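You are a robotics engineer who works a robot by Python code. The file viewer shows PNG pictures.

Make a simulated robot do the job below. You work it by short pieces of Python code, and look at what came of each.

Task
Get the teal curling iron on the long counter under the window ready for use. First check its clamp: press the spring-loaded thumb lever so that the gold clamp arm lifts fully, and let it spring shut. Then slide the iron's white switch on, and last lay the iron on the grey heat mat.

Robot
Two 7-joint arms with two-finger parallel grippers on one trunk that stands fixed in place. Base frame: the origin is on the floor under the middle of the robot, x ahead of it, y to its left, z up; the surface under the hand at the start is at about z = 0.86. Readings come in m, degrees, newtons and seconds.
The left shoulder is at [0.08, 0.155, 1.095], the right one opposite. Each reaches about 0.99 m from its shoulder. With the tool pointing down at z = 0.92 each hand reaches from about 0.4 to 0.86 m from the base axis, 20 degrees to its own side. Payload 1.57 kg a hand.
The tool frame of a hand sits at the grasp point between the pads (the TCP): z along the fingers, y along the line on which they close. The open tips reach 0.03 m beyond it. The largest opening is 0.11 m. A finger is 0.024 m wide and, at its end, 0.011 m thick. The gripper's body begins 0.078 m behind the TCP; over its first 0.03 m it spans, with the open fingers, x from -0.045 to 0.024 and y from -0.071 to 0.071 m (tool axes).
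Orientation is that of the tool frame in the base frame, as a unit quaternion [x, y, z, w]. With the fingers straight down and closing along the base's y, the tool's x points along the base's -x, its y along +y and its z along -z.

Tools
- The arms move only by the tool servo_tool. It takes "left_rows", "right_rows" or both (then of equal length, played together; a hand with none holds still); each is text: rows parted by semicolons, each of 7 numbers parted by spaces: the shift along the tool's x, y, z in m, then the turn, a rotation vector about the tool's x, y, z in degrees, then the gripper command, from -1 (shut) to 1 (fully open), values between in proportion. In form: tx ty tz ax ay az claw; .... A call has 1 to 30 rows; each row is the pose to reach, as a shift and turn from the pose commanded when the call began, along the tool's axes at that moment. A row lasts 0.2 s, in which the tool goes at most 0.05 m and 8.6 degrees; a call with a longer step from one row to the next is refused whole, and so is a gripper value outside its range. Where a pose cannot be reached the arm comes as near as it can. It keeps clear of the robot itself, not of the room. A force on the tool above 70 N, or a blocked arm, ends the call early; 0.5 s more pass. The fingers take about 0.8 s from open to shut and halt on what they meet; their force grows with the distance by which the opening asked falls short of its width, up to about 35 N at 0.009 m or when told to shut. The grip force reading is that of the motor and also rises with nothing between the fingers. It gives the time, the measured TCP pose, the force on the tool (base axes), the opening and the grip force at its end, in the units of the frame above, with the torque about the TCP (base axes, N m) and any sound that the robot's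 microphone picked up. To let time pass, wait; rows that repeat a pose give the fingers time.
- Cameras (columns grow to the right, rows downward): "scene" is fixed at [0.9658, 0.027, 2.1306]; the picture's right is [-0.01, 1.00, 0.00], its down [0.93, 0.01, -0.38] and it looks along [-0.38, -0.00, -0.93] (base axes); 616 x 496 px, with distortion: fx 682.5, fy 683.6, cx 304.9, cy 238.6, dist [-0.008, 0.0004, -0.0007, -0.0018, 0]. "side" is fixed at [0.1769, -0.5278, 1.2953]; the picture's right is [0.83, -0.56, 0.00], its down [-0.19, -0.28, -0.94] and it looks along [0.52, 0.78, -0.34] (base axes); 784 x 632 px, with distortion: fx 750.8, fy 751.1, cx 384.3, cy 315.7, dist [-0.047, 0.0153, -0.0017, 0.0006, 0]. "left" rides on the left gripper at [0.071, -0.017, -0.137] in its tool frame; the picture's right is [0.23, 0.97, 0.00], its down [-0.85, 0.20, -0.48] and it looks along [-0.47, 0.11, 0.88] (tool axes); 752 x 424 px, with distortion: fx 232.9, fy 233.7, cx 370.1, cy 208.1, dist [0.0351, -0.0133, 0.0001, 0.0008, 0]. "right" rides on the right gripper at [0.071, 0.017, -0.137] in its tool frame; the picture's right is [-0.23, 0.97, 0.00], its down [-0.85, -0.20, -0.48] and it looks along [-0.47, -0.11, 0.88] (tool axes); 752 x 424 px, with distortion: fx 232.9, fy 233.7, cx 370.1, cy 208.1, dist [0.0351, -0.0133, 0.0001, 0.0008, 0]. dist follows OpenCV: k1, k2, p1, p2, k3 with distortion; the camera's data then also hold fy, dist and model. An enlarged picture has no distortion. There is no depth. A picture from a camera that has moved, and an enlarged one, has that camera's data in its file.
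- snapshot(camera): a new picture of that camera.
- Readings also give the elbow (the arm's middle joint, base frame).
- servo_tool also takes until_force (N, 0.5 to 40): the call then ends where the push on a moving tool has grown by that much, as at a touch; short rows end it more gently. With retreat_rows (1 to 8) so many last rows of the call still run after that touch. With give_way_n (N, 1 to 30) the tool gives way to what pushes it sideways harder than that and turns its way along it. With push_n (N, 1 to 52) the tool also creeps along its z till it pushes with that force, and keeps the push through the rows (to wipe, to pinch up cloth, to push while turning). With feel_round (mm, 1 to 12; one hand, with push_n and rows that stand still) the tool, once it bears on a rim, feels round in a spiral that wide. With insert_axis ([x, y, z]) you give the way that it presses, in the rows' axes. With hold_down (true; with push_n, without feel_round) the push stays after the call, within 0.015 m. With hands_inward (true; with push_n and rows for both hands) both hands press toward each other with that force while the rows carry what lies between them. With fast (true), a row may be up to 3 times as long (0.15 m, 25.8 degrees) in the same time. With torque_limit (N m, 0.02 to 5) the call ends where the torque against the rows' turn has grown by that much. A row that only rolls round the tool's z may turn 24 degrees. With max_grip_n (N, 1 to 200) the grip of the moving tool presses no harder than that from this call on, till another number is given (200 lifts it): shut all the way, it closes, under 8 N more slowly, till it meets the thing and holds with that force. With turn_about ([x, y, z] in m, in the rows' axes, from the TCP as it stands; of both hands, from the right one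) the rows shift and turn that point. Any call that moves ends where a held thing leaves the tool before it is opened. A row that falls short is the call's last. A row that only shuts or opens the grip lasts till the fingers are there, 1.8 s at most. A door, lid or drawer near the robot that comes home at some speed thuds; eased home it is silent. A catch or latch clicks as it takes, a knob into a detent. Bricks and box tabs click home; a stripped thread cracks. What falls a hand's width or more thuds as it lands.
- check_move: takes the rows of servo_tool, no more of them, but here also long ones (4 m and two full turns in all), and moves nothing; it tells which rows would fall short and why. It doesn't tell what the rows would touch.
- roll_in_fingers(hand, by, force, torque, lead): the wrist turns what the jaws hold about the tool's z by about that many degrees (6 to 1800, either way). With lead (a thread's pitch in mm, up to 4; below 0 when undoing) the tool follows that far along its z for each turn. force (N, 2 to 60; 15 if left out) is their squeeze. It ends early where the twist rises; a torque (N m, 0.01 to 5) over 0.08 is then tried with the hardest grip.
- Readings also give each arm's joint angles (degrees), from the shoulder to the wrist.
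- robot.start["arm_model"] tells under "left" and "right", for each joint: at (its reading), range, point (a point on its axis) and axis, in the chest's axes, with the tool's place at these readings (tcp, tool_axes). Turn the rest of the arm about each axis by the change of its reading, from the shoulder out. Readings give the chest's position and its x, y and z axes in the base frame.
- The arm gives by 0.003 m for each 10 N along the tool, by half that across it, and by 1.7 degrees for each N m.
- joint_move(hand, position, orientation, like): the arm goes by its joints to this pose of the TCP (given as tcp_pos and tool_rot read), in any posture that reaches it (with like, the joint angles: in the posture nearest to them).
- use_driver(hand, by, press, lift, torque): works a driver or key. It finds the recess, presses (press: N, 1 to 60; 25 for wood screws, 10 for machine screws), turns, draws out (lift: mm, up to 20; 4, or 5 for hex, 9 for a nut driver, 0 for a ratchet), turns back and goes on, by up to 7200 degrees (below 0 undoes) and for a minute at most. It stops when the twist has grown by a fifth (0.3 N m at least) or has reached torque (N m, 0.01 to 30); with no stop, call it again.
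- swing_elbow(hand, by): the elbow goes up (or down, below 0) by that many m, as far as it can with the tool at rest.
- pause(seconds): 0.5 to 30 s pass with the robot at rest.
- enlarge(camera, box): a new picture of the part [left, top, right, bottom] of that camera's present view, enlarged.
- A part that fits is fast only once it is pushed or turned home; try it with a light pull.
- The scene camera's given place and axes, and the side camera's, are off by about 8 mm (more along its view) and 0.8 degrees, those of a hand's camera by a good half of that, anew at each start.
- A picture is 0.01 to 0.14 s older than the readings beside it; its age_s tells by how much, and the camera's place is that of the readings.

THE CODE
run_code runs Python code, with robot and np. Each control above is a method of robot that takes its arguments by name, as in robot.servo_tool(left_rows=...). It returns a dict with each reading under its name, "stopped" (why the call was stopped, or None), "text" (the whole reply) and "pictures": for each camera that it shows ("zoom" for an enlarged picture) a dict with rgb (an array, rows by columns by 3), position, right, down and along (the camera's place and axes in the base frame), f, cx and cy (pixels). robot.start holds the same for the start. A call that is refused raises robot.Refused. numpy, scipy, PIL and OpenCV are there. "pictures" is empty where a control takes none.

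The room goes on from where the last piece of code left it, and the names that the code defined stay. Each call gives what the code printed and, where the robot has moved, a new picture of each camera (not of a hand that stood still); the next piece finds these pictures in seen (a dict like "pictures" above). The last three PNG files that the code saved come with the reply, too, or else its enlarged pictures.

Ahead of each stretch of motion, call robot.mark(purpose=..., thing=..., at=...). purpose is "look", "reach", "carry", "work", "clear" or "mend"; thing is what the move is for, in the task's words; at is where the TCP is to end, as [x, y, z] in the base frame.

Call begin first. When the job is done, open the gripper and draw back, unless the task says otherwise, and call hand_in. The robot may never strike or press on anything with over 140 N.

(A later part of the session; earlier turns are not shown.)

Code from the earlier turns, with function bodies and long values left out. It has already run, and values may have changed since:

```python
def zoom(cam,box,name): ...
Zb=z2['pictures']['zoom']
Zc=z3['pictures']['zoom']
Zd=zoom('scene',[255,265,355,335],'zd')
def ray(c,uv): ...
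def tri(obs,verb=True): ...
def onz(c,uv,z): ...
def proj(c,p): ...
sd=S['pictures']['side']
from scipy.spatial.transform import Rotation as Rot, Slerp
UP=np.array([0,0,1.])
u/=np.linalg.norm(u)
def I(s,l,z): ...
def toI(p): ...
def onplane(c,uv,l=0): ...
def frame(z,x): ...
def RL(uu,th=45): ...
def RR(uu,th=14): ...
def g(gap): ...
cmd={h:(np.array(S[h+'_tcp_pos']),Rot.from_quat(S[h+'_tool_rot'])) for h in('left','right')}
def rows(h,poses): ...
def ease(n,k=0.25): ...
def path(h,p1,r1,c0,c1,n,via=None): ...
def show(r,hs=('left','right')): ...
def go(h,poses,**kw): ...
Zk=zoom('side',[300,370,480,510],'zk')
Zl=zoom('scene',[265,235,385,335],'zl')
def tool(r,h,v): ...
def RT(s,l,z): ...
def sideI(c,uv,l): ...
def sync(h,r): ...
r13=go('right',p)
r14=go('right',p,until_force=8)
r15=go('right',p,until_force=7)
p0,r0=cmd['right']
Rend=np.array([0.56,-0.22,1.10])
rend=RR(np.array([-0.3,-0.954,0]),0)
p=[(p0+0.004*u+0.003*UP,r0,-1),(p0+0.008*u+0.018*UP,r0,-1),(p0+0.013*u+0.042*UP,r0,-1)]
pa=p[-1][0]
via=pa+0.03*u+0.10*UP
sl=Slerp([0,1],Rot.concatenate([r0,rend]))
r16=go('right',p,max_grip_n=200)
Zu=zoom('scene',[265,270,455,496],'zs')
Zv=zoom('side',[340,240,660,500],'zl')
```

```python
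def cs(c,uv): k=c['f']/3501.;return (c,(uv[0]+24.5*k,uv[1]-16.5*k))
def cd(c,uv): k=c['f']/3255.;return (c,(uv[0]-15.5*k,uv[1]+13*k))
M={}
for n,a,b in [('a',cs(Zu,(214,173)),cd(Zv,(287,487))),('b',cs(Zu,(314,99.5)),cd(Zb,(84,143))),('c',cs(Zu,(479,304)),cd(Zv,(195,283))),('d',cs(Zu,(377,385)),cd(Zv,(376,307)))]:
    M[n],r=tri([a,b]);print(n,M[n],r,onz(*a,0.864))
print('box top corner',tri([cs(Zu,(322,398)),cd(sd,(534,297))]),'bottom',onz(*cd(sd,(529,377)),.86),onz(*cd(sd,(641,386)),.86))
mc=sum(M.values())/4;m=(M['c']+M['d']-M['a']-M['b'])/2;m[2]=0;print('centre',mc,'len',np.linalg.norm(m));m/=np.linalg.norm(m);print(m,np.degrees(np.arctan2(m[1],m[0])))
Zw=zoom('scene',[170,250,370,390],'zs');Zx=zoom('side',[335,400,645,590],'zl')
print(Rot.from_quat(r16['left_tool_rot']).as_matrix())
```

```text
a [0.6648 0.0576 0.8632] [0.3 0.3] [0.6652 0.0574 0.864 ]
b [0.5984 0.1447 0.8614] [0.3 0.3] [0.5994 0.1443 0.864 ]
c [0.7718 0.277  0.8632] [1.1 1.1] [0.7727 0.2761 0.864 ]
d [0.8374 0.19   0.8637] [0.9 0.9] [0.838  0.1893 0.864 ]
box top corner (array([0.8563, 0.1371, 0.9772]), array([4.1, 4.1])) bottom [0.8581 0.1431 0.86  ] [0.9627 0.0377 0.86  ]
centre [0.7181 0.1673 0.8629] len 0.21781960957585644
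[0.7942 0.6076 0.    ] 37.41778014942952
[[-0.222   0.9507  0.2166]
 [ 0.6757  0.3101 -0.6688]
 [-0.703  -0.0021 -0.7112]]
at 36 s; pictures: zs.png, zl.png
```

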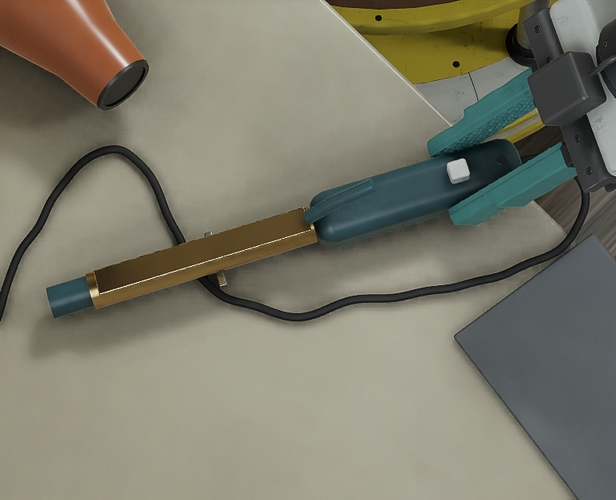

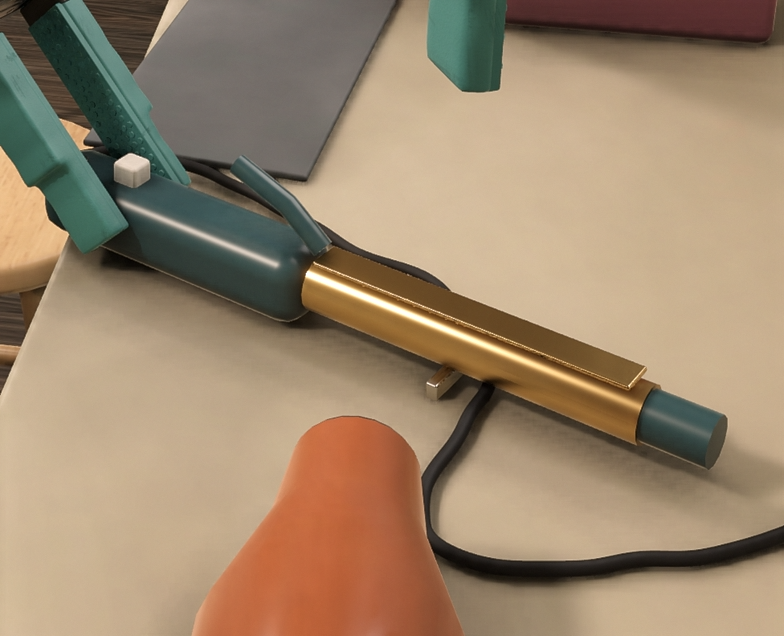

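```python
sync('left',r16);PL0,RL0=cmd['left']
tipw=onz(*cs(Zw,(50,303)),0.878);ui=tipw-PL0;ui[2]=0;print('reach of tip',np.linalg.norm(ui));ui/=np.linalg.norm(ui)
dyaw=np.degrees(np.arctan2(m[1],m[0])-np.arctan2(ui[1],ui[0]));print(ui,dyaw)
PLf=mc-0.139*m;PLf[2]=PL0[2]+0.004
RLf=Rot.from_euler('z',dyaw,degrees=True)*RL0
print(PLf)
robot.mark(purpose='carry',thing='teal curling iron to the grey heat mat',at=PLf.tolist())
p=[(PL0+d*UP,RL0,-1) for d in (0.003,0.011,0.022,0.031,0.035)]
r17=go('left',p);show(r17);print(r17['text'][-200:])
Zx2=zoom('side',[335,370,645,590],'zl');Zr14=zoom('left',[290,160,430,280],'zj')
```

```text
reach of tip 0.27817862717865505
[ 0.3087 -0.9512  0.    ] 109.4362300794958
[0.6077 0.0829 0.8994]
stopped None clock 36.9
left [0.5625 0.0777 0.9291] tipI [ 0.0392 -0.0009  0.9076] F [1.1, 0.6, -3.2] M [0.27, 0.09, -0.01] gap 0.0338 gf 35.5 [30.3, 33.9, 24.0, 120.7, 49.2, 29.4, -127.6]
right [ 0.5597 -0.2189  1.0993] tipI [ 0.2989 -0.0962  1.0693] F [0.3, 0.1, -1.1] M [0.01, -0.01, -0.01] gap 0.1097 gf 0.0 [10.2, 15.8, 8.7, 99.3, -12.3, 64.9, -69.2]
 -0.2337, 1.4535]
left joints allow a turn about the tool's z of: [150.0, -320.0]
chest position: [0.0824, 0.0005, 1.0941]
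chest axes: [[1.0, 0.0, -0.0032], [0.0, 1.0, -0.0001], [0.0032, 0.0001, 1.0]]
at 37 s; pictures: scene, left, side, zl.png, zj.png
```

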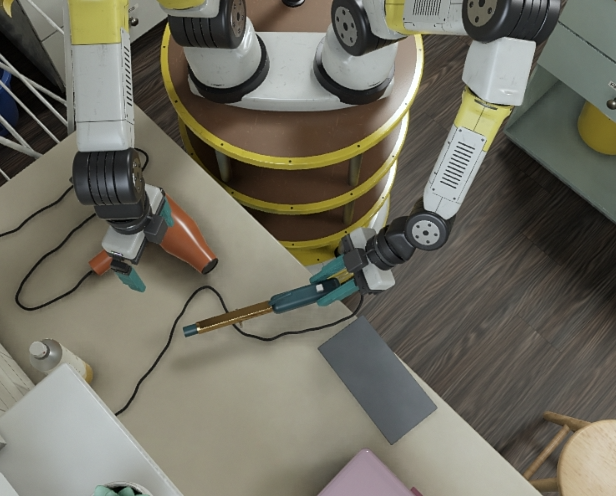

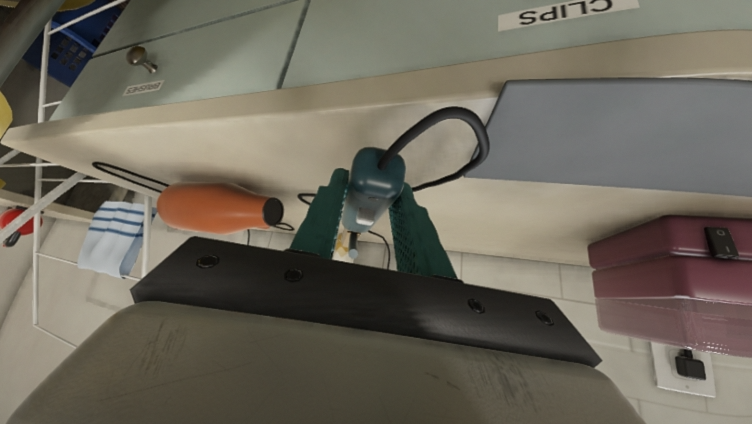

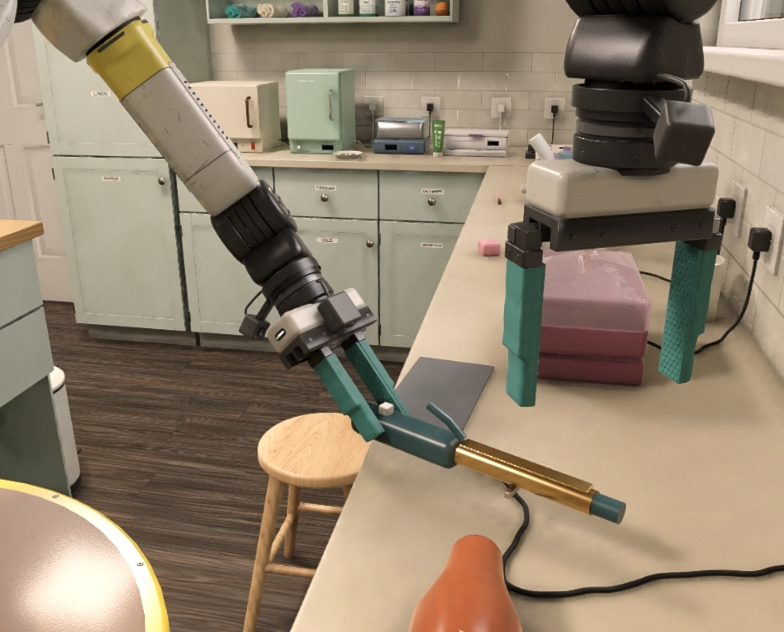

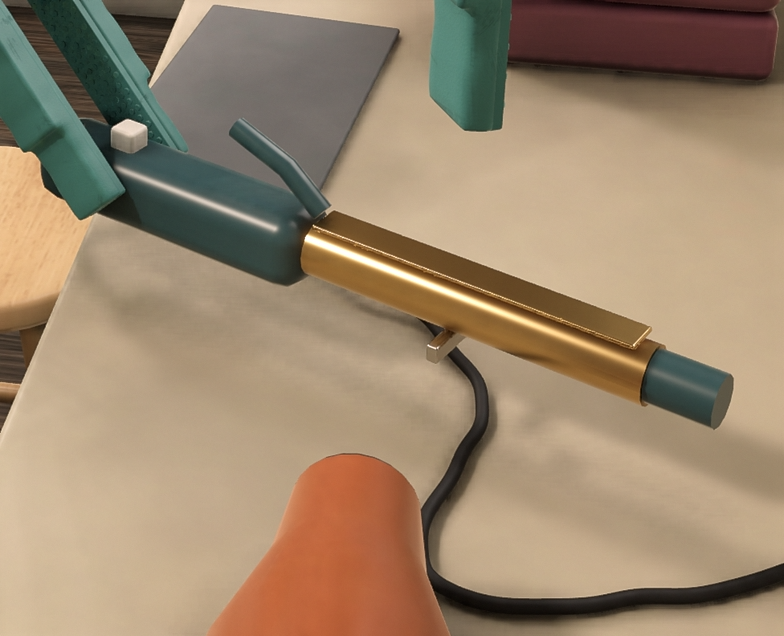

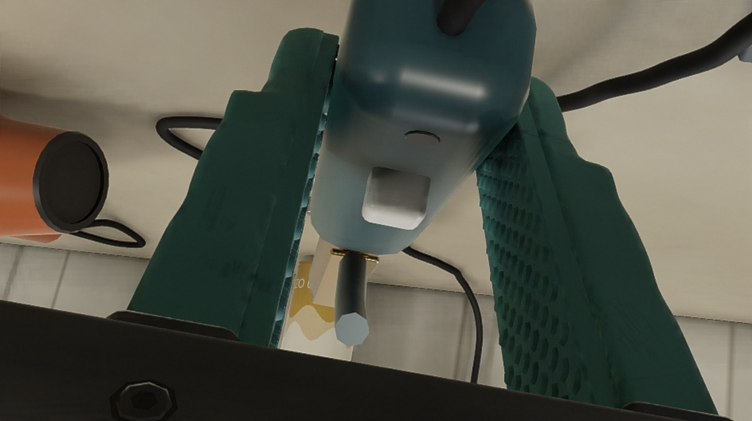

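```python
sync('left',r17);p0,r0=cmd['left']
P1=PLf-0.055*m;P1[2]=0.975
c1=np.array([0.54,0.06,1.0]);c2=np.array([0.51,0.005,1.0])
n=18;sl=Slerp([0,1],Rot.concatenate([r0,RLf]));p=[]
tip_t=RL0.inv().apply(tipw-PL0)
for t in ease(n):
    t=min(t,1);q=(1-t)**3*p0+3*t*(1-t)**2*c1+3*t*t*(1-t)*c2+t**3*P1
    p.append((q,sl(t),-1))
print('min tip-box', min(np.linalg.norm((q+r.apply(tip_t))[:2]-[0.853,0.14]) for q,r,c in p), min(np.linalg.norm(q[:2]-[0.853,0.14])-0.278 for q,r,c in p[9:15]))
ck=robot.check_move(left_rows=rows('left',p+[(PLf,RLf,-1)]))['text'];print(ck)
if ck.startswith('every row is in reach'):
    r18=go('left',p);show(r18);print(r18['text'][-200:])
    Zu2=zoom('scene',[190,220,460,470],'zs');Zv2=zoom('side',[300,280,620,600],'zl')
```

```text
min tip-box 0.0505394549648182 0.03749349740055291
every row is in reach
stopped None clock 42.8
left [0.5647 0.0482 0.9761] tipI [0.0401 0.012  0.9547] F [0.3, -1.7, -3.3] M [-0.23, 0.21, 0.0] gap 0.0338 gf 34.7 [-7.7, 32.8, 29.1, 125.8, 90.3, -62.9, -40.2]
right [ 0.5589 -0.22    1.0991] tipI [ 0.2996 -0.0973  1.0691] F [-0.2, 0.2, 0.5] M [-0.01, 0.0, -0.01] gap 0.1097 gf 0.1 [10.2, 15.8, 8.7, 99.3, -12.3, 64.9, -69.2]
-0.2337, 1.4535]
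left joints allow a turn about the tool's z of: [130.0, -210.0]
chest position: [0.0828, -0.0014, 1.0943]
chest axes: [[1.0, 0.0, -0.0033], [0.0, 1.0, 0.0005], [0.0033, -0.0005, 1.0]]
at 43 s; pictures: scene, left, side, zs.png, zl.png
```

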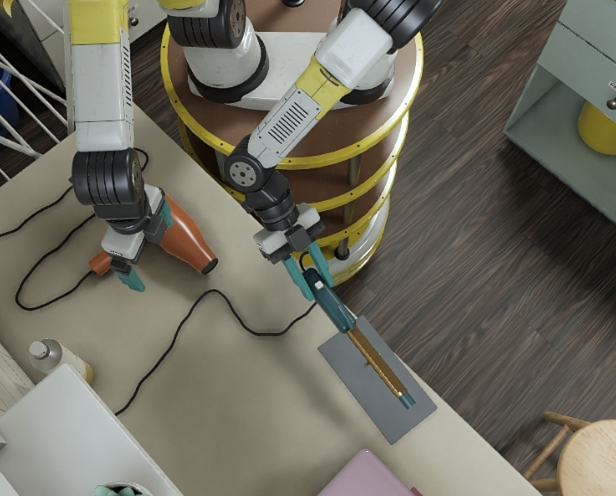

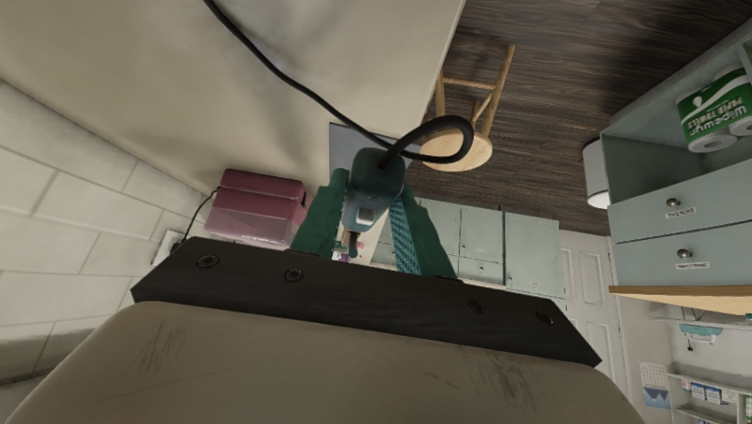

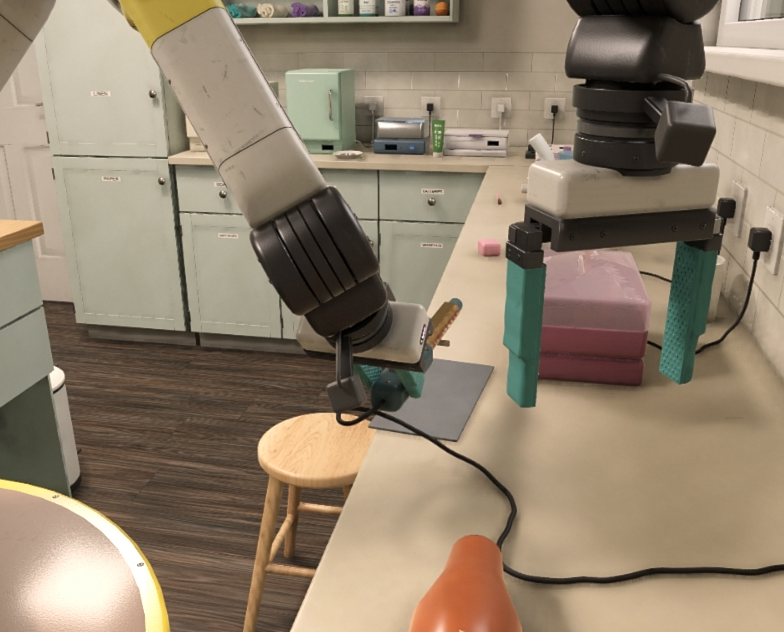

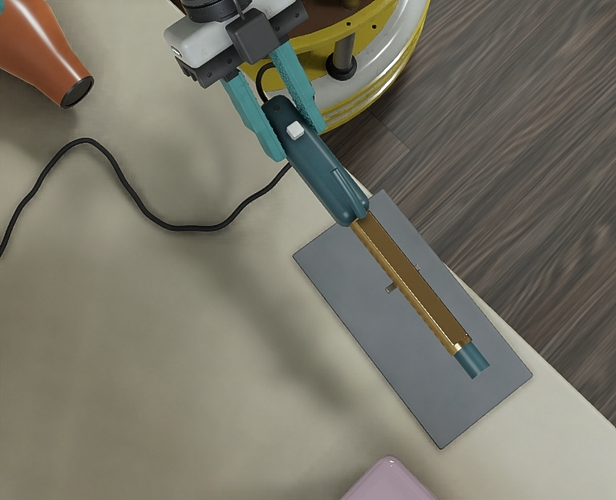

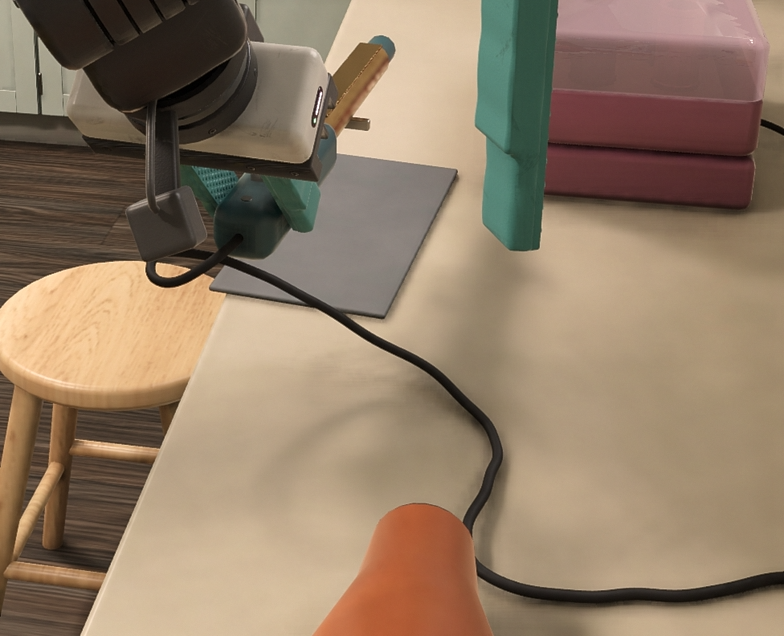

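```python
Zy=zoom('left',[250,40,500,190],'zj');Zz=zoom('side',[320,370,500,500],'zl');Zs10=zoom('scene',[255,240,365,345],'zs')
n_=np.cross(UP,m)
def toM(p): d=np.array(p)-(PLf-0.023*m);return np.array([d@m,d@n_,p[2]])
print(toM(r18['left_tcp_pos']),[toM(M[k]) for k in 'abcd'])
print('edge',toM(onz(*cs(Zd,(262,0)),.86)),toM(onz(*cs(Zd,(600,335)),.86)))
```

```text
[-0.0322 -0.0014  0.9761] [array([ 0.053 , -0.0547,  0.8632]), array([0.0532, 0.0547, 0.8614]), array([0.2713, 0.0545, 0.8632]), array([ 0.2705, -0.0545,  0.8637])]
edge [-0.1146  0.0224  0.86  ] [0.0387 0.04   0.86  ]
at 43 s; pictures: zj.png, zl.png, zs.png
```

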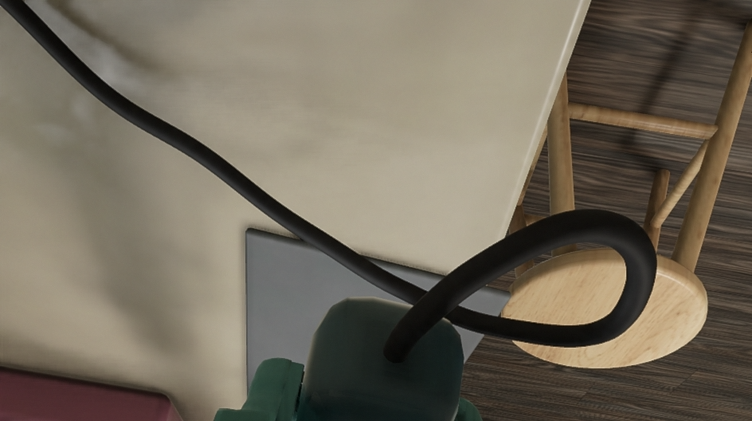

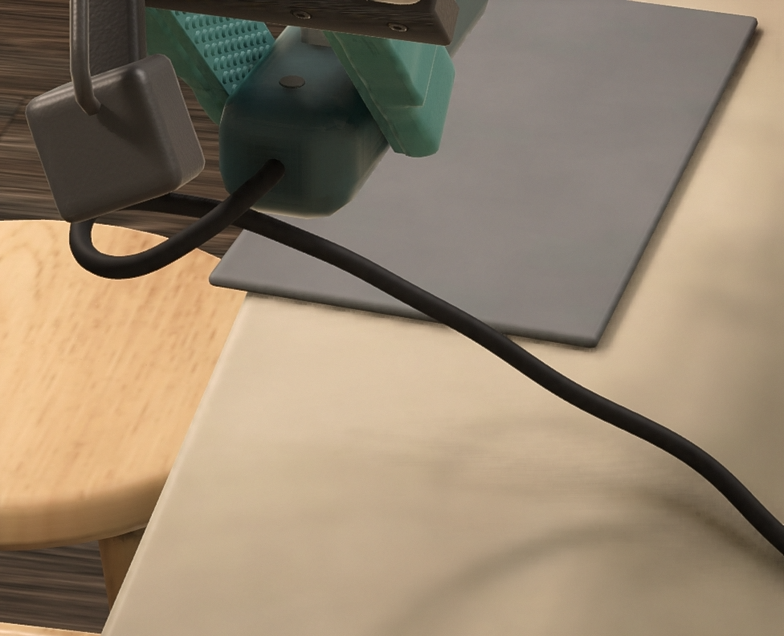

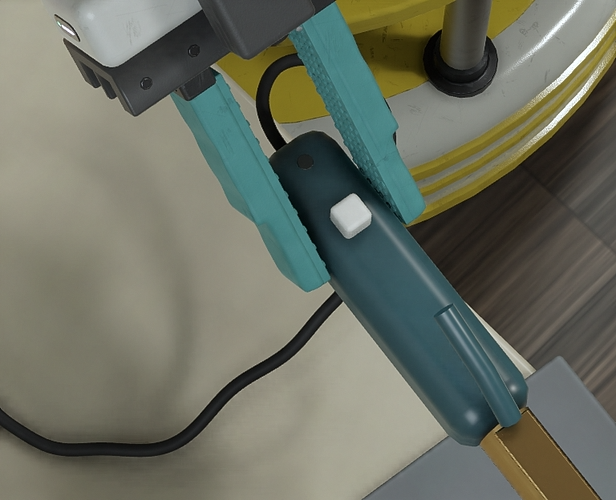

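```python
def dens(pl,n=30):
    pl=np.array(pl,float);return np.vstack([np.linspace(a,b,n,endpoint=False) for a,b in zip(pl[:-1],pl[1:])])
sidec=dens([(150,203),(200,208),(250,222),(340,257),(420,300),(500,343),(570,390),(640,425),(700,462),(780,540)])
leftc=dens([(10,2),(60,55),(120,105),(190,148),(260,200),(330,245),(400,287),(470,320),(540,335),(600,330),(640,285)])
for uv in [(335,300),(305,333),(280,358),(235,387),(205,420),(165,446)]:
    out=[]
    for c,pl,f in((Zz,sidec,cd),(Zy,leftc,lambda c,q:(c,q))):
        best=min((tri([cs(Zs10,uv),f(c,tuple(q))]) for q in pl),key=lambda t:t[1][0])
        out.append((toM(best[0]),best[1][0]))
    print(uv,out)
print('apex',toM(tri([cd(Zz,(82,235)),(Zy,(642,265))])[0]))
```

```text
(335, 300) [(array([-0.0101, -0.0131,  0.9068]), np.float64(0.0)), (array([-0.0103, -0.013 ,  0.9061]), np.float64(0.1))]
(305, 333) [(array([-0.0082, -0.0292,  0.8991]), np.float64(0.0)), (array([-0.0084, -0.0291,  0.8985]), np.float64(0.1))]
(280, 358) [(array([-0.0073, -0.042 ,  0.8934]), np.float64(0.1)), (array([-0.0074, -0.0418,  0.8927]), np.float64(0.1))]
(235, 387) [(array([-0.0104, -0.062 ,  0.885 ]), np.float64(0.1)), (array([-0.0104, -0.0618,  0.8849]), np.float64(0.1))]
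(205, 420) [(array([-0.0084, -0.0782,  0.8778]), np.float64(0.1)), (array([-0.0086, -0.0783,  0.8769]), np.float64(0.2))]
(165, 446) [(array([-0.011 , -0.0963,  0.8705]), np.float64(0.1)), (array([-0.011 , -0.0961,  0.8705]), np.float64(0.0))]
apex [-0.0983  0.0286  0.9559]
at 43 s; pictures: none, as the robot has not moved
```

```python
sync('left',r18);p0,r0=cmd['left']
def LM(x,z,l=0): q=PLf+x*m+l*n_;q[2]=z;return q
wp=[(-0.054,0.970),(-0.053,0.956),(-0.051,0.940),(-0.047,0.925),(-0.040,0.915),(-0.029,0.910),(-0.017,0.909),(-0.005,0.909),(0.003,0.909),(0.006,0.909)]
p=[(LM(x,z),RLf,-1) for x,z in wp]
r19=go('left',p);show(r19);print(r19['text'][-200:]);print(toM(r19['left_tcp_pos']))
Zy=zoom('left',[250,60,500,210],'zj');Zz=zoom('side',[320,370,500,500],'zl');Zs10=zoom('scene',[245,250,455,460],'zs')
```

```text
stopped None clock 45.2
left [0.6126 0.0883 0.9081] tipI [0.0169 0.07   0.8868] F [-0.2, 0.4, -3.5] M [-0.24, 0.24, -0.01] gap 0.0338 gf 34.9 [-3.6, 42.2, 23.5, 121.7, 78.5, -59.9, -36.1]
right [ 0.5588 -0.2199  1.0991] tipI [ 0.2995 -0.0973  1.0691] F [0.6, 0.6, 0.8] M [-0.02, 0.03, 0.01] gap 0.1097 gf 0.1 [10.2, 15.7, 8.7, 99.3, -12.3, 64.9, -69.3]
 -0.2337, 1.4535]
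left joints allow a turn about the tool's z of: [130.0, -210.0]
chest position: [0.083, -0.0013, 1.0943]
chest axes: [[1.0, 0.0, -0.0034], [0.0, 1.0, 0.0004], [0.0034, -0.0004, 1.0]]
[0.0302 0.0013 0.9081]
at 45 s; pictures: scene, left, side, zj.png, zl.png, zs.png
```

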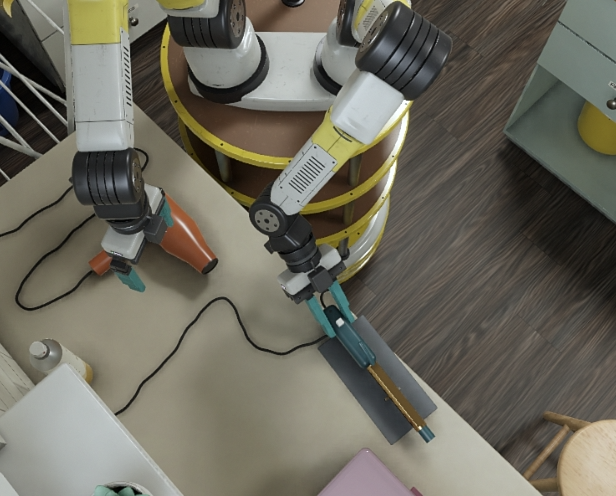

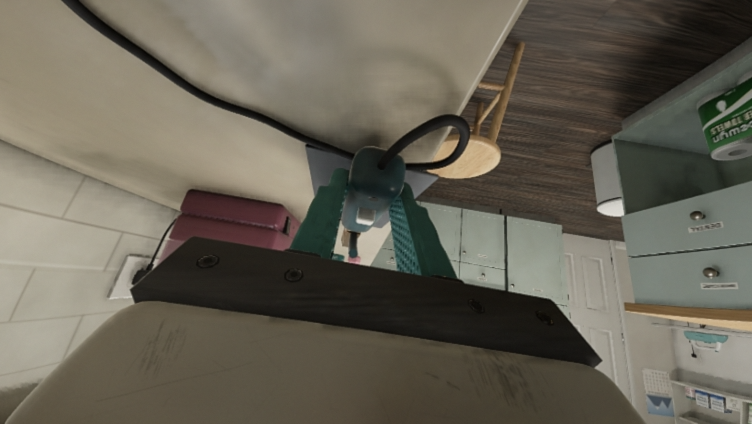

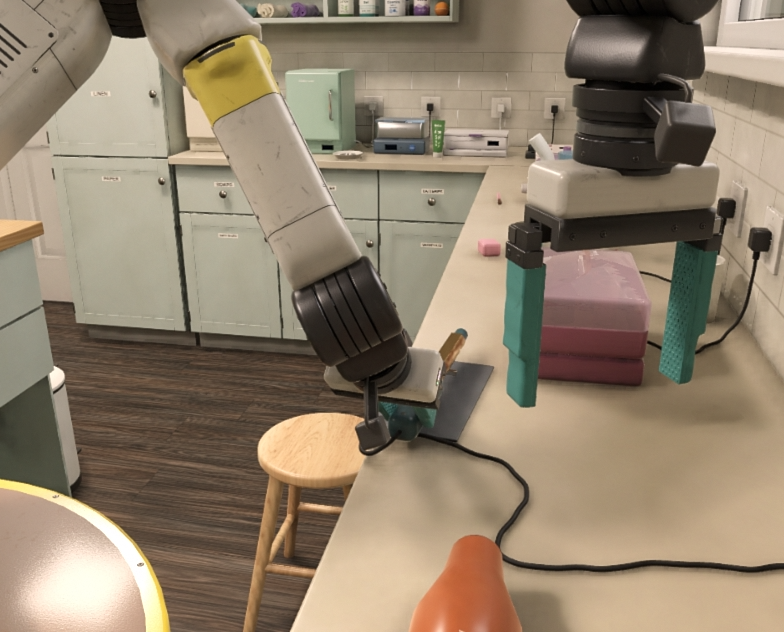

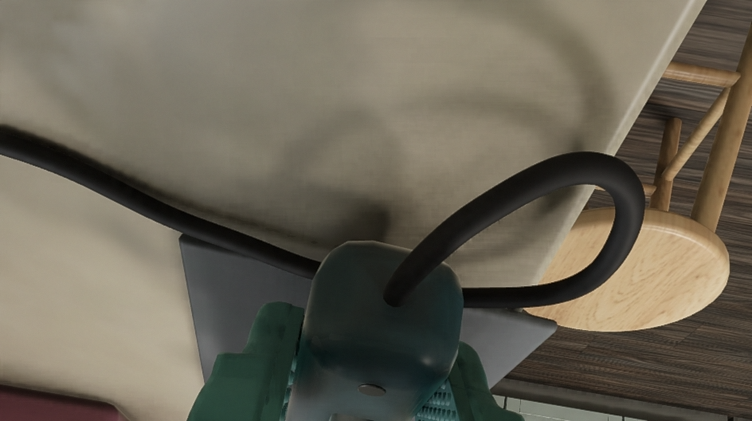

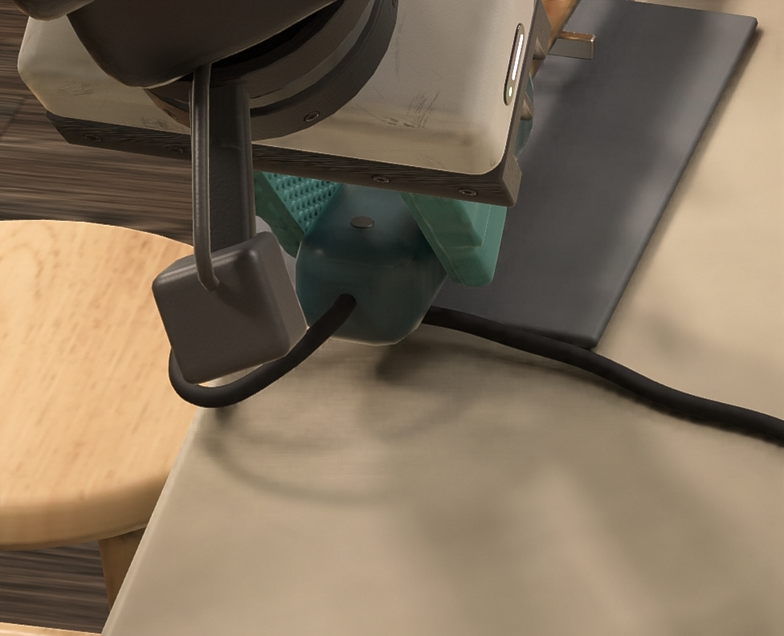

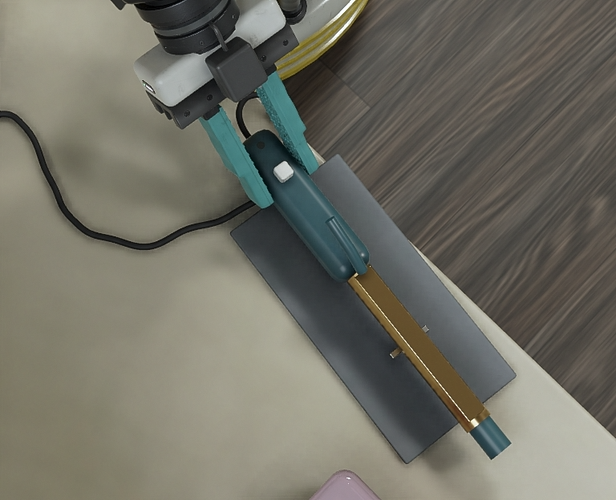

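```python
sync('left',r19);p0,r0=cmd['left']
print('pitch now',np.degrees(np.arcsin(r0.apply(RL0.inv().apply(ui))[2])))
wp=[(0.004,0.9055),(0.002,0.903),(0.001,0.901),(0.001,0.8995),(0.001,0.898),(0.001,0.8965),(0.001,0.895)]
p=[(LM(x,z),RLf,-1) for x,z in wp]
r20=go('left',p,until_force=5);show(r20);print(r20['text'][-300:]);print(toM(r20['left_tcp_pos']))
print('pitch',np.degrees(np.arcsin(Rot.from_quat(r20['left_tool_rot']).apply(RL0.inv().apply(ui))[2])))
Zy=zoom('left',[290,100,480,210],'zj');Zz=zoom('side',[350,390,470,480],'zl');Zs10=zoom('scene',[245,250,455,460],'zs')
```

```text
pitch now -0.03484682920499816
stopped stopped in row 7 (left hand): the force on the tool changed by as much as was asked; the commanded pose now lies on the row's line, as far along as the tool got clock 47.1
left [0.6081 0.0819 0.9007] tipI [0.0216 0.0639 0.8794] F [0.5, 1.1, 0.4] M [-0.08, 0.18, -0.04] gap 0.0338 gf 35.4 [-4.6, 43.4, 23.2, 122.1, 77.4, -60.7, -34.4]
right [ 0.5589 -0.2199  1.0991] tipI [ 0.2995 -0.0972  1.0691] F [-1.0, 0.2, 0.4] M [-0.02, 0.01, 0.0] gap 0.1097 gf 0.0 [10.2, 15.7, 8.7, 99.3, -12.3, 64.9, -69.3]
of: [140.0, -210.0]
chest position: [0.0828, -0.0013, 1.0943]
chest axes: [[1.0, 0.0, -0.0033], [0.0, 1.0, 0.0004], [0.0033, -0.0004, 1.0]]
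stopped in row 7 (left hand): the force on the tool changed by as much as was asked; the commanded pose now lies on the row's line, as far along as the tool got
[ 0.0227 -0.001   0.9007]
pitch 0.22914065113515028
at 47 s; pictures: scene, left, side, zj.png, zl.png, zs.png
```

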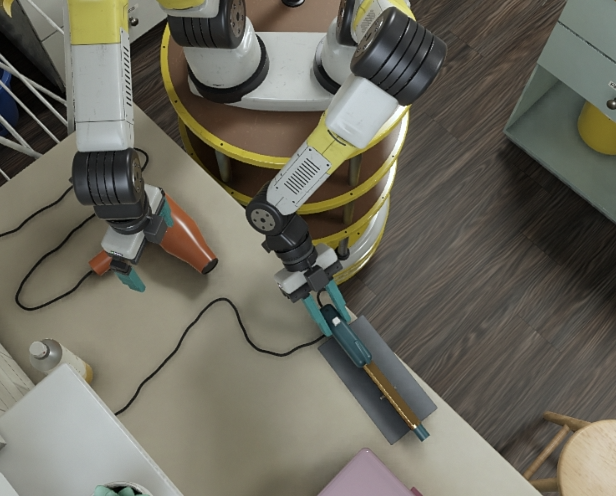

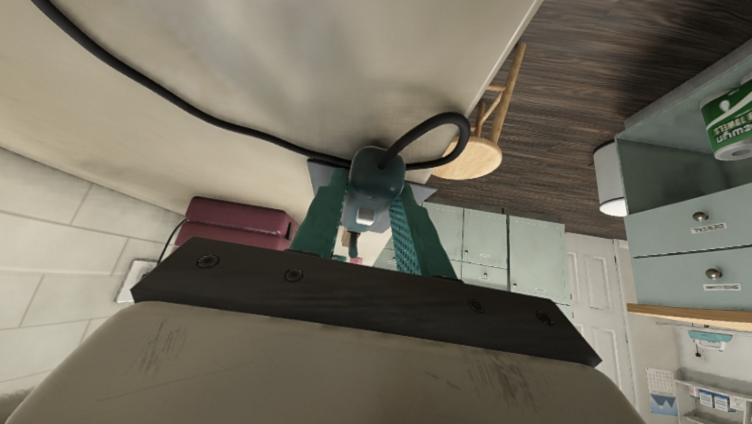

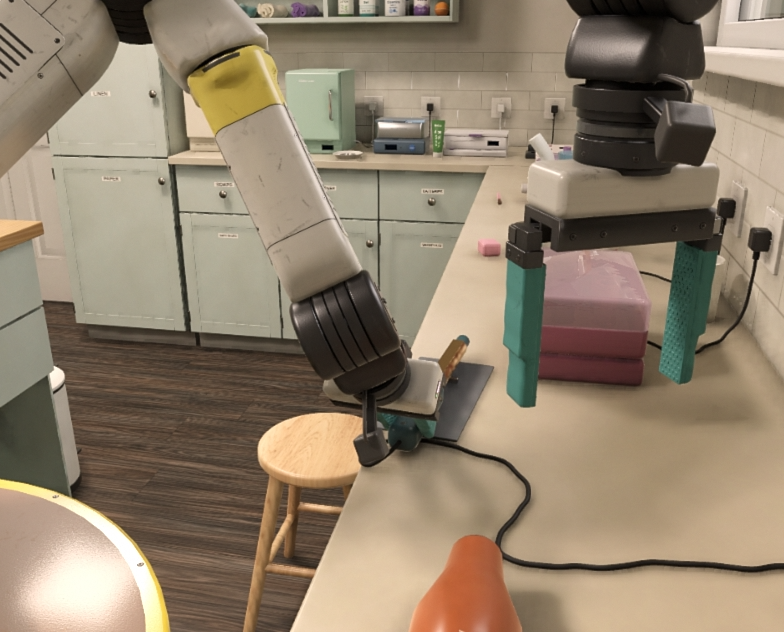

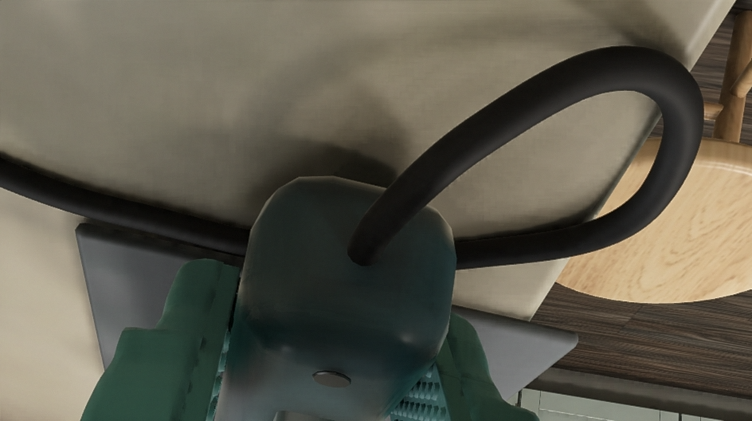

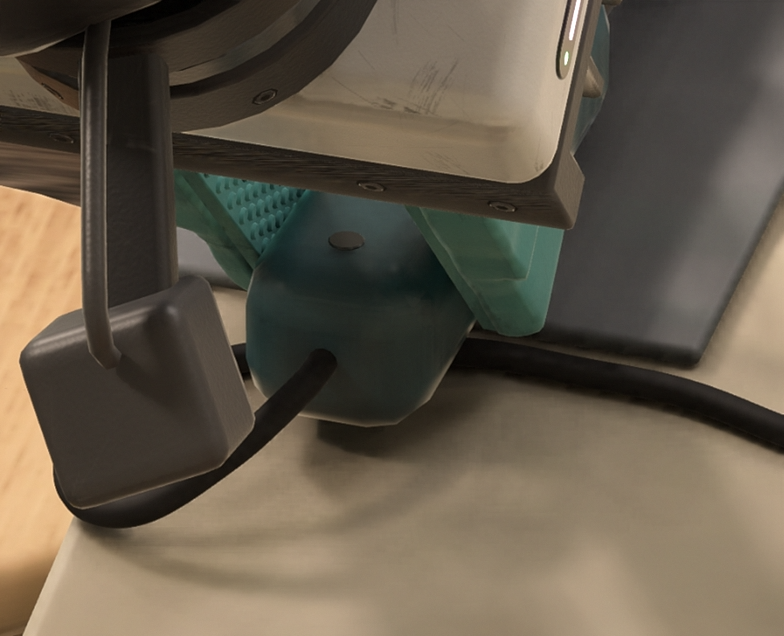

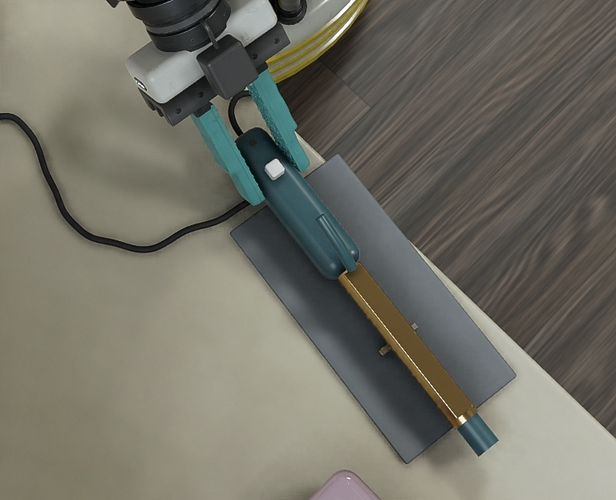

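```python
Za1=zoom('scene',[285,275,365,340],'zs');Za2=zoom('left',[285,135,355,185],'zj');Za3=zoom('side',[420,415,490,470],'zl')
for z in (Za1,Za2,Za3): print(z['f'])
print(np.linalg.norm(M['a']-Za2['position']),(M['a']-Za2['position'])@Za2['along'],(M['a']-Za3['position'])@Za3['along'])
```

```text
5249.5
1972.6
8370.4
0.1992314633715381 0.18925561425417994 0.8599815487132447
at 47 s; pictures: zs.png, zj.png, zl.png
```

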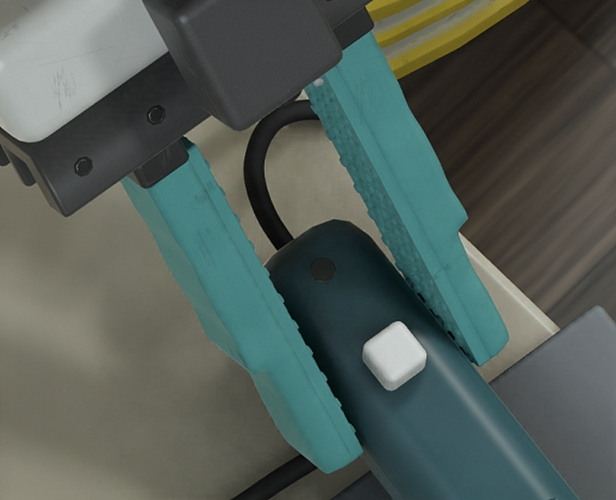

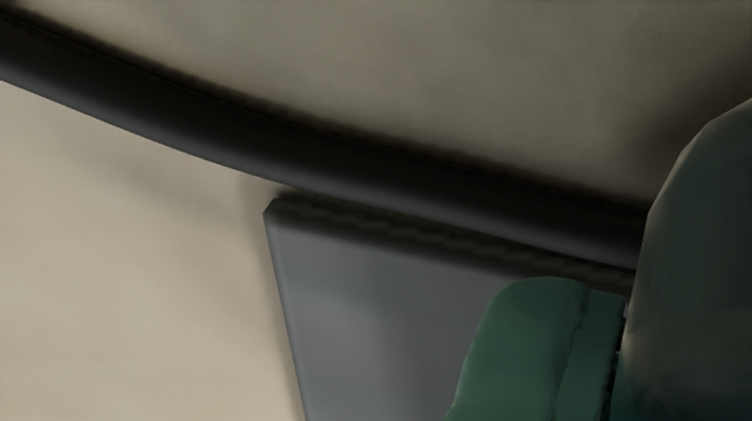

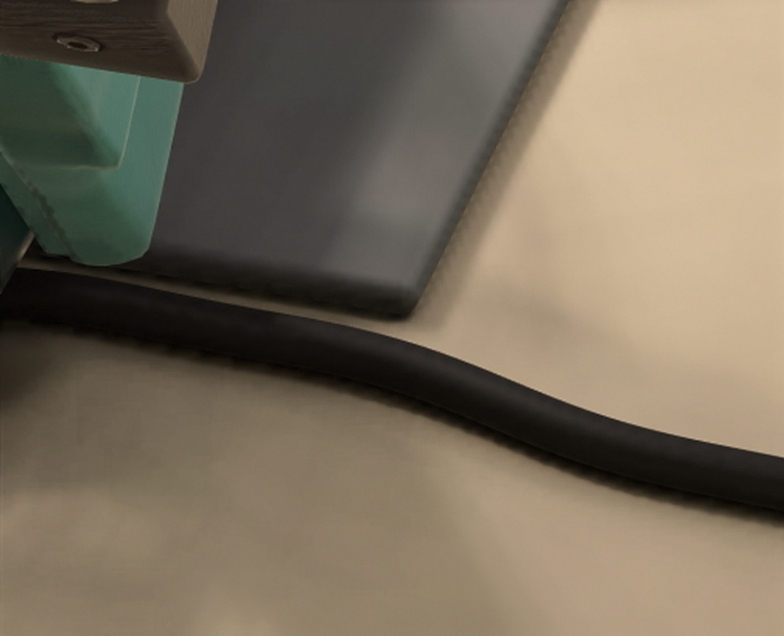

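```python
print('led before',tri([cs(Zl,(339.5,281)),cd(Zk,(302.5,289))]),tri([cs(Zd,(470.5,195.5)),cd(Zc,(153.5,153))]))
print('led now',tri([cs(Za1,(322.5,269)),cd(Zz,(346,240))]))
print('mat a',toM(tri([cs(Zs10,(230,234)),cd(Za3,(416,297))])[0]))
```

```text
led before (array([0.5609, 0.0826, 0.8925]), array([0.3, 0.3])) (array([0.5608, 0.0827, 0.8924]), array([0.3, 0.3]))
led now (array([0.5995, 0.0739, 0.8975]), array([0.5, 0.5]))
mat a [ 0.0526 -0.0547  0.8627]
at 47 s; pictures: none, as the robot has not moved
```

```python
OM=PLf-0.023*m;OM[2]=0
def MM(x,l,z): return OM+x*m+l*n_+z*UP
for uv in [(245,204),(215,220),(200,225),(185,230),(172,238),(160,245),(140,249),(110,243),(80,230),(60,205),(45,160),(25,122),(0,116)]:
    print(uv,toM(onz(*cs(Zs10,uv),0.862)))
def hand_pts(p,r,gap):
    B=[((-.012,.012),(-gap/2-.016,gap/2+.016),(-.078,.03)),((-.026,.024),(-.062,.062),(-.125,-.078)),((-.047,-.02),(-.02,.02),(-.13,-.082)),((-.04,.04),(-.04,.04),(-.2,-.125)),((-.055,.055),(-.055,.055),(-.3,-.2)),((.05,.1),(-.04,.04),(-.175,-.125))]
    out=[np.stack(np.meshgrid(*[np.linspace(a,b,9) for a,b in bx]),-1).reshape(-1,3) for bx in B]
    return p+r.apply(np.vstack(out))
from scipy.spatial import cKDTree
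sync('left',r20);sync('right',r20)
TL=cKDTree(hand_pts(*cmd['left'],0.034))
def RC(a,th=14):
    t=Rot.from_euler('z',a,degrees=True).apply(-n_);return RR(t,th)
for (x,l,a) in [(0.03,-0.09,-15),(0.028,-0.105,-15),(-0.045,-0.095,-25),(-0.05,-0.105,-25)]:
    r=RC(a);q=MM(x,l,0.864)-r.apply([0,0,.03]);print(x,l,a,TL.query(hand_pts(q,r,0.03))[0].min(),robot.check_move(right_rows=rows('right',[(q,r,0)]))['text'][:80])
```

```text
(245, 204) [ 0.0404 -0.031   0.862 ]
(215, 220) [ 0.0364 -0.058   0.862 ]
(200, 225) [ 0.0325 -0.07    0.862 ]
(185, 230) [ 0.0286 -0.082   0.862 ]
(172, 238) [ 0.0275 -0.0941  0.862 ]
(160, 245) [ 0.0264 -0.105   0.862 ]
(140, 249) [ 0.0195 -0.1196  0.862 ]
(110, 243) [ 0.0013 -0.1357  0.862 ]
(80, 230) [-0.0214 -0.1487  0.862 ]
(60, 205) [-0.0475 -0.1497  0.862 ]
(45, 160) [-0.0852 -0.138   0.862 ]
(25, 122) [-0.1212 -0.1327  0.862 ]
(0, 116) [-0.1377 -0.1462  0.862 ]
0.03 -0.09 -15 0.01201316632507346 every row is in reach
0.028 -0.105 -15 0.02695166051176036 every row is in reach
-0.045 -0.095 -25 0.007409342188284302 every row is in reach
-0.05 -0.105 -25 0.017009119641367084 every row is in reach
at 47 s; pictures: scene, side
```

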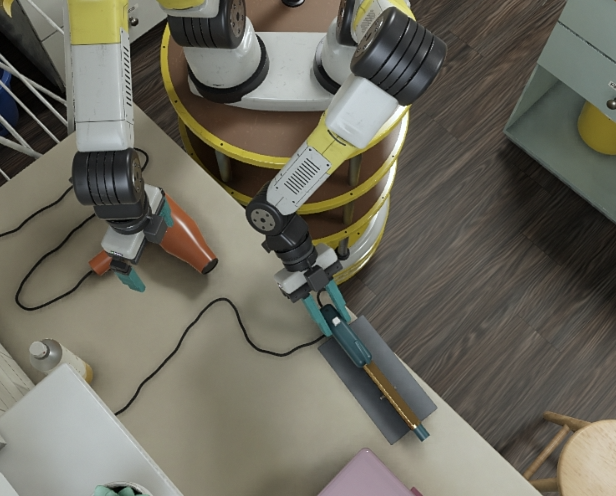

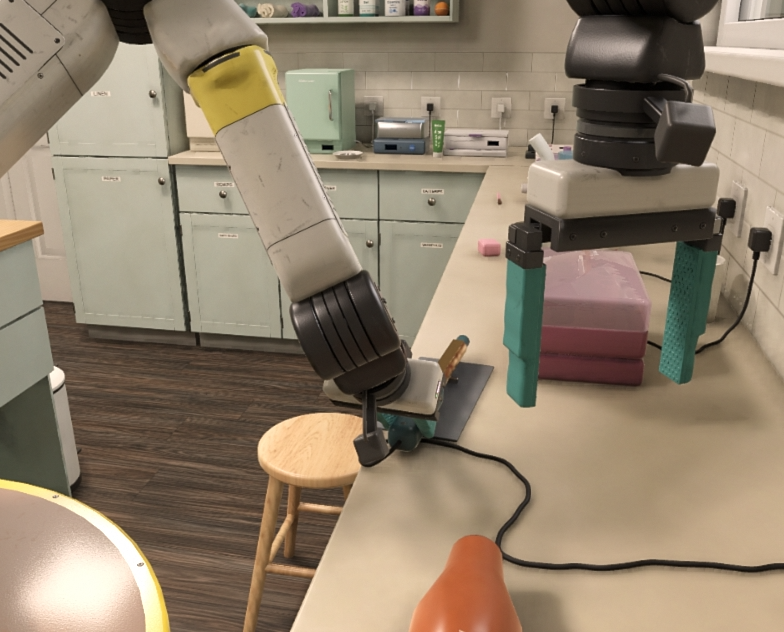

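```python
rc_=RC(-20,15);zc=rc_.apply([0,0,1])
def CT(x,l,z): return MM(x,l,z)-0.03*zc
for q in [CT(0.026,-0.107,0.864),CT(-0.02,-0.115,0.866),CT(-0.06,-0.12,0.866)]:
    print(TL.query(hand_pts(q,rc_,0.03))[0].min())
Cpre=CT(0.026,-0.107,0.864)-0.014*zc
p=path('right',Cpre,rc_,1,g(0.028),12,via=Cpre-0.11*zc+np.array([0,-0.02,0]))
p=[(q,r,max(g(0.028),1-1.5*(i+1)/8)) for i,(q,r,c) in enumerate(p)]
print([round(TL.query(hand_pts(q,r,0.055*(c+1)))[0].min(),3) for q,r,c in p])
ck=robot.check_move(right_rows=rows('right',p))['text'];print(ck)
if ck.startswith('every row is in reach'):
    robot.mark(purpose='mend',thing="curling iron's cord, caught under its handle",at=CT(0.026,-0.107,0.864).tolist())
    r21=go('right',p);show(r21);print(toM(tool(r21,'right',[0,0,.03])))
    Zs11=zoom('right',[300,120,440,240],'zs');Zy=zoom('left',[60,20,360,220],'zj')
```

```text
0.025658638154840645
0.029891428435259722
0.03511170311738438
[np.float64(0.093), np.float64(0.092), np.float64(0.078), np.float64(0.071), np.float64(0.064), np.float64(0.058), np.float64(0.055), np.float64(0.052), np.float64(0.039), np.float64(0.032), np.float64(0.03), np.float64(0.029)]
every row is in reach
stopped None clock 49.8
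left [0.6079 0.0823 0.9008] tipI [0.0213 0.0638 0.8795] F [0.4, -0.9, 0.3] M [-0.21, 0.18, -0.04] gap 0.0338 gf 35.1 [-4.5, 43.3, 23.3, 122.3, 77.3, -60.5, -34.2]
right [ 0.678  -0.0084  0.9066] tipI [0.1284 0.0821 0.8776] F [-0.1, 0.5, 0.3] M [0.01, 0.01, 0.01] gap 0.0286 gf 0.0 [4.0, 51.6, 21.1, 79.2, -13.0, 55.0, -89.2]
[ 0.0261 -0.1079  0.8776]
at 50 s; pictures: scene, right, side, zs.png, zj.png
```

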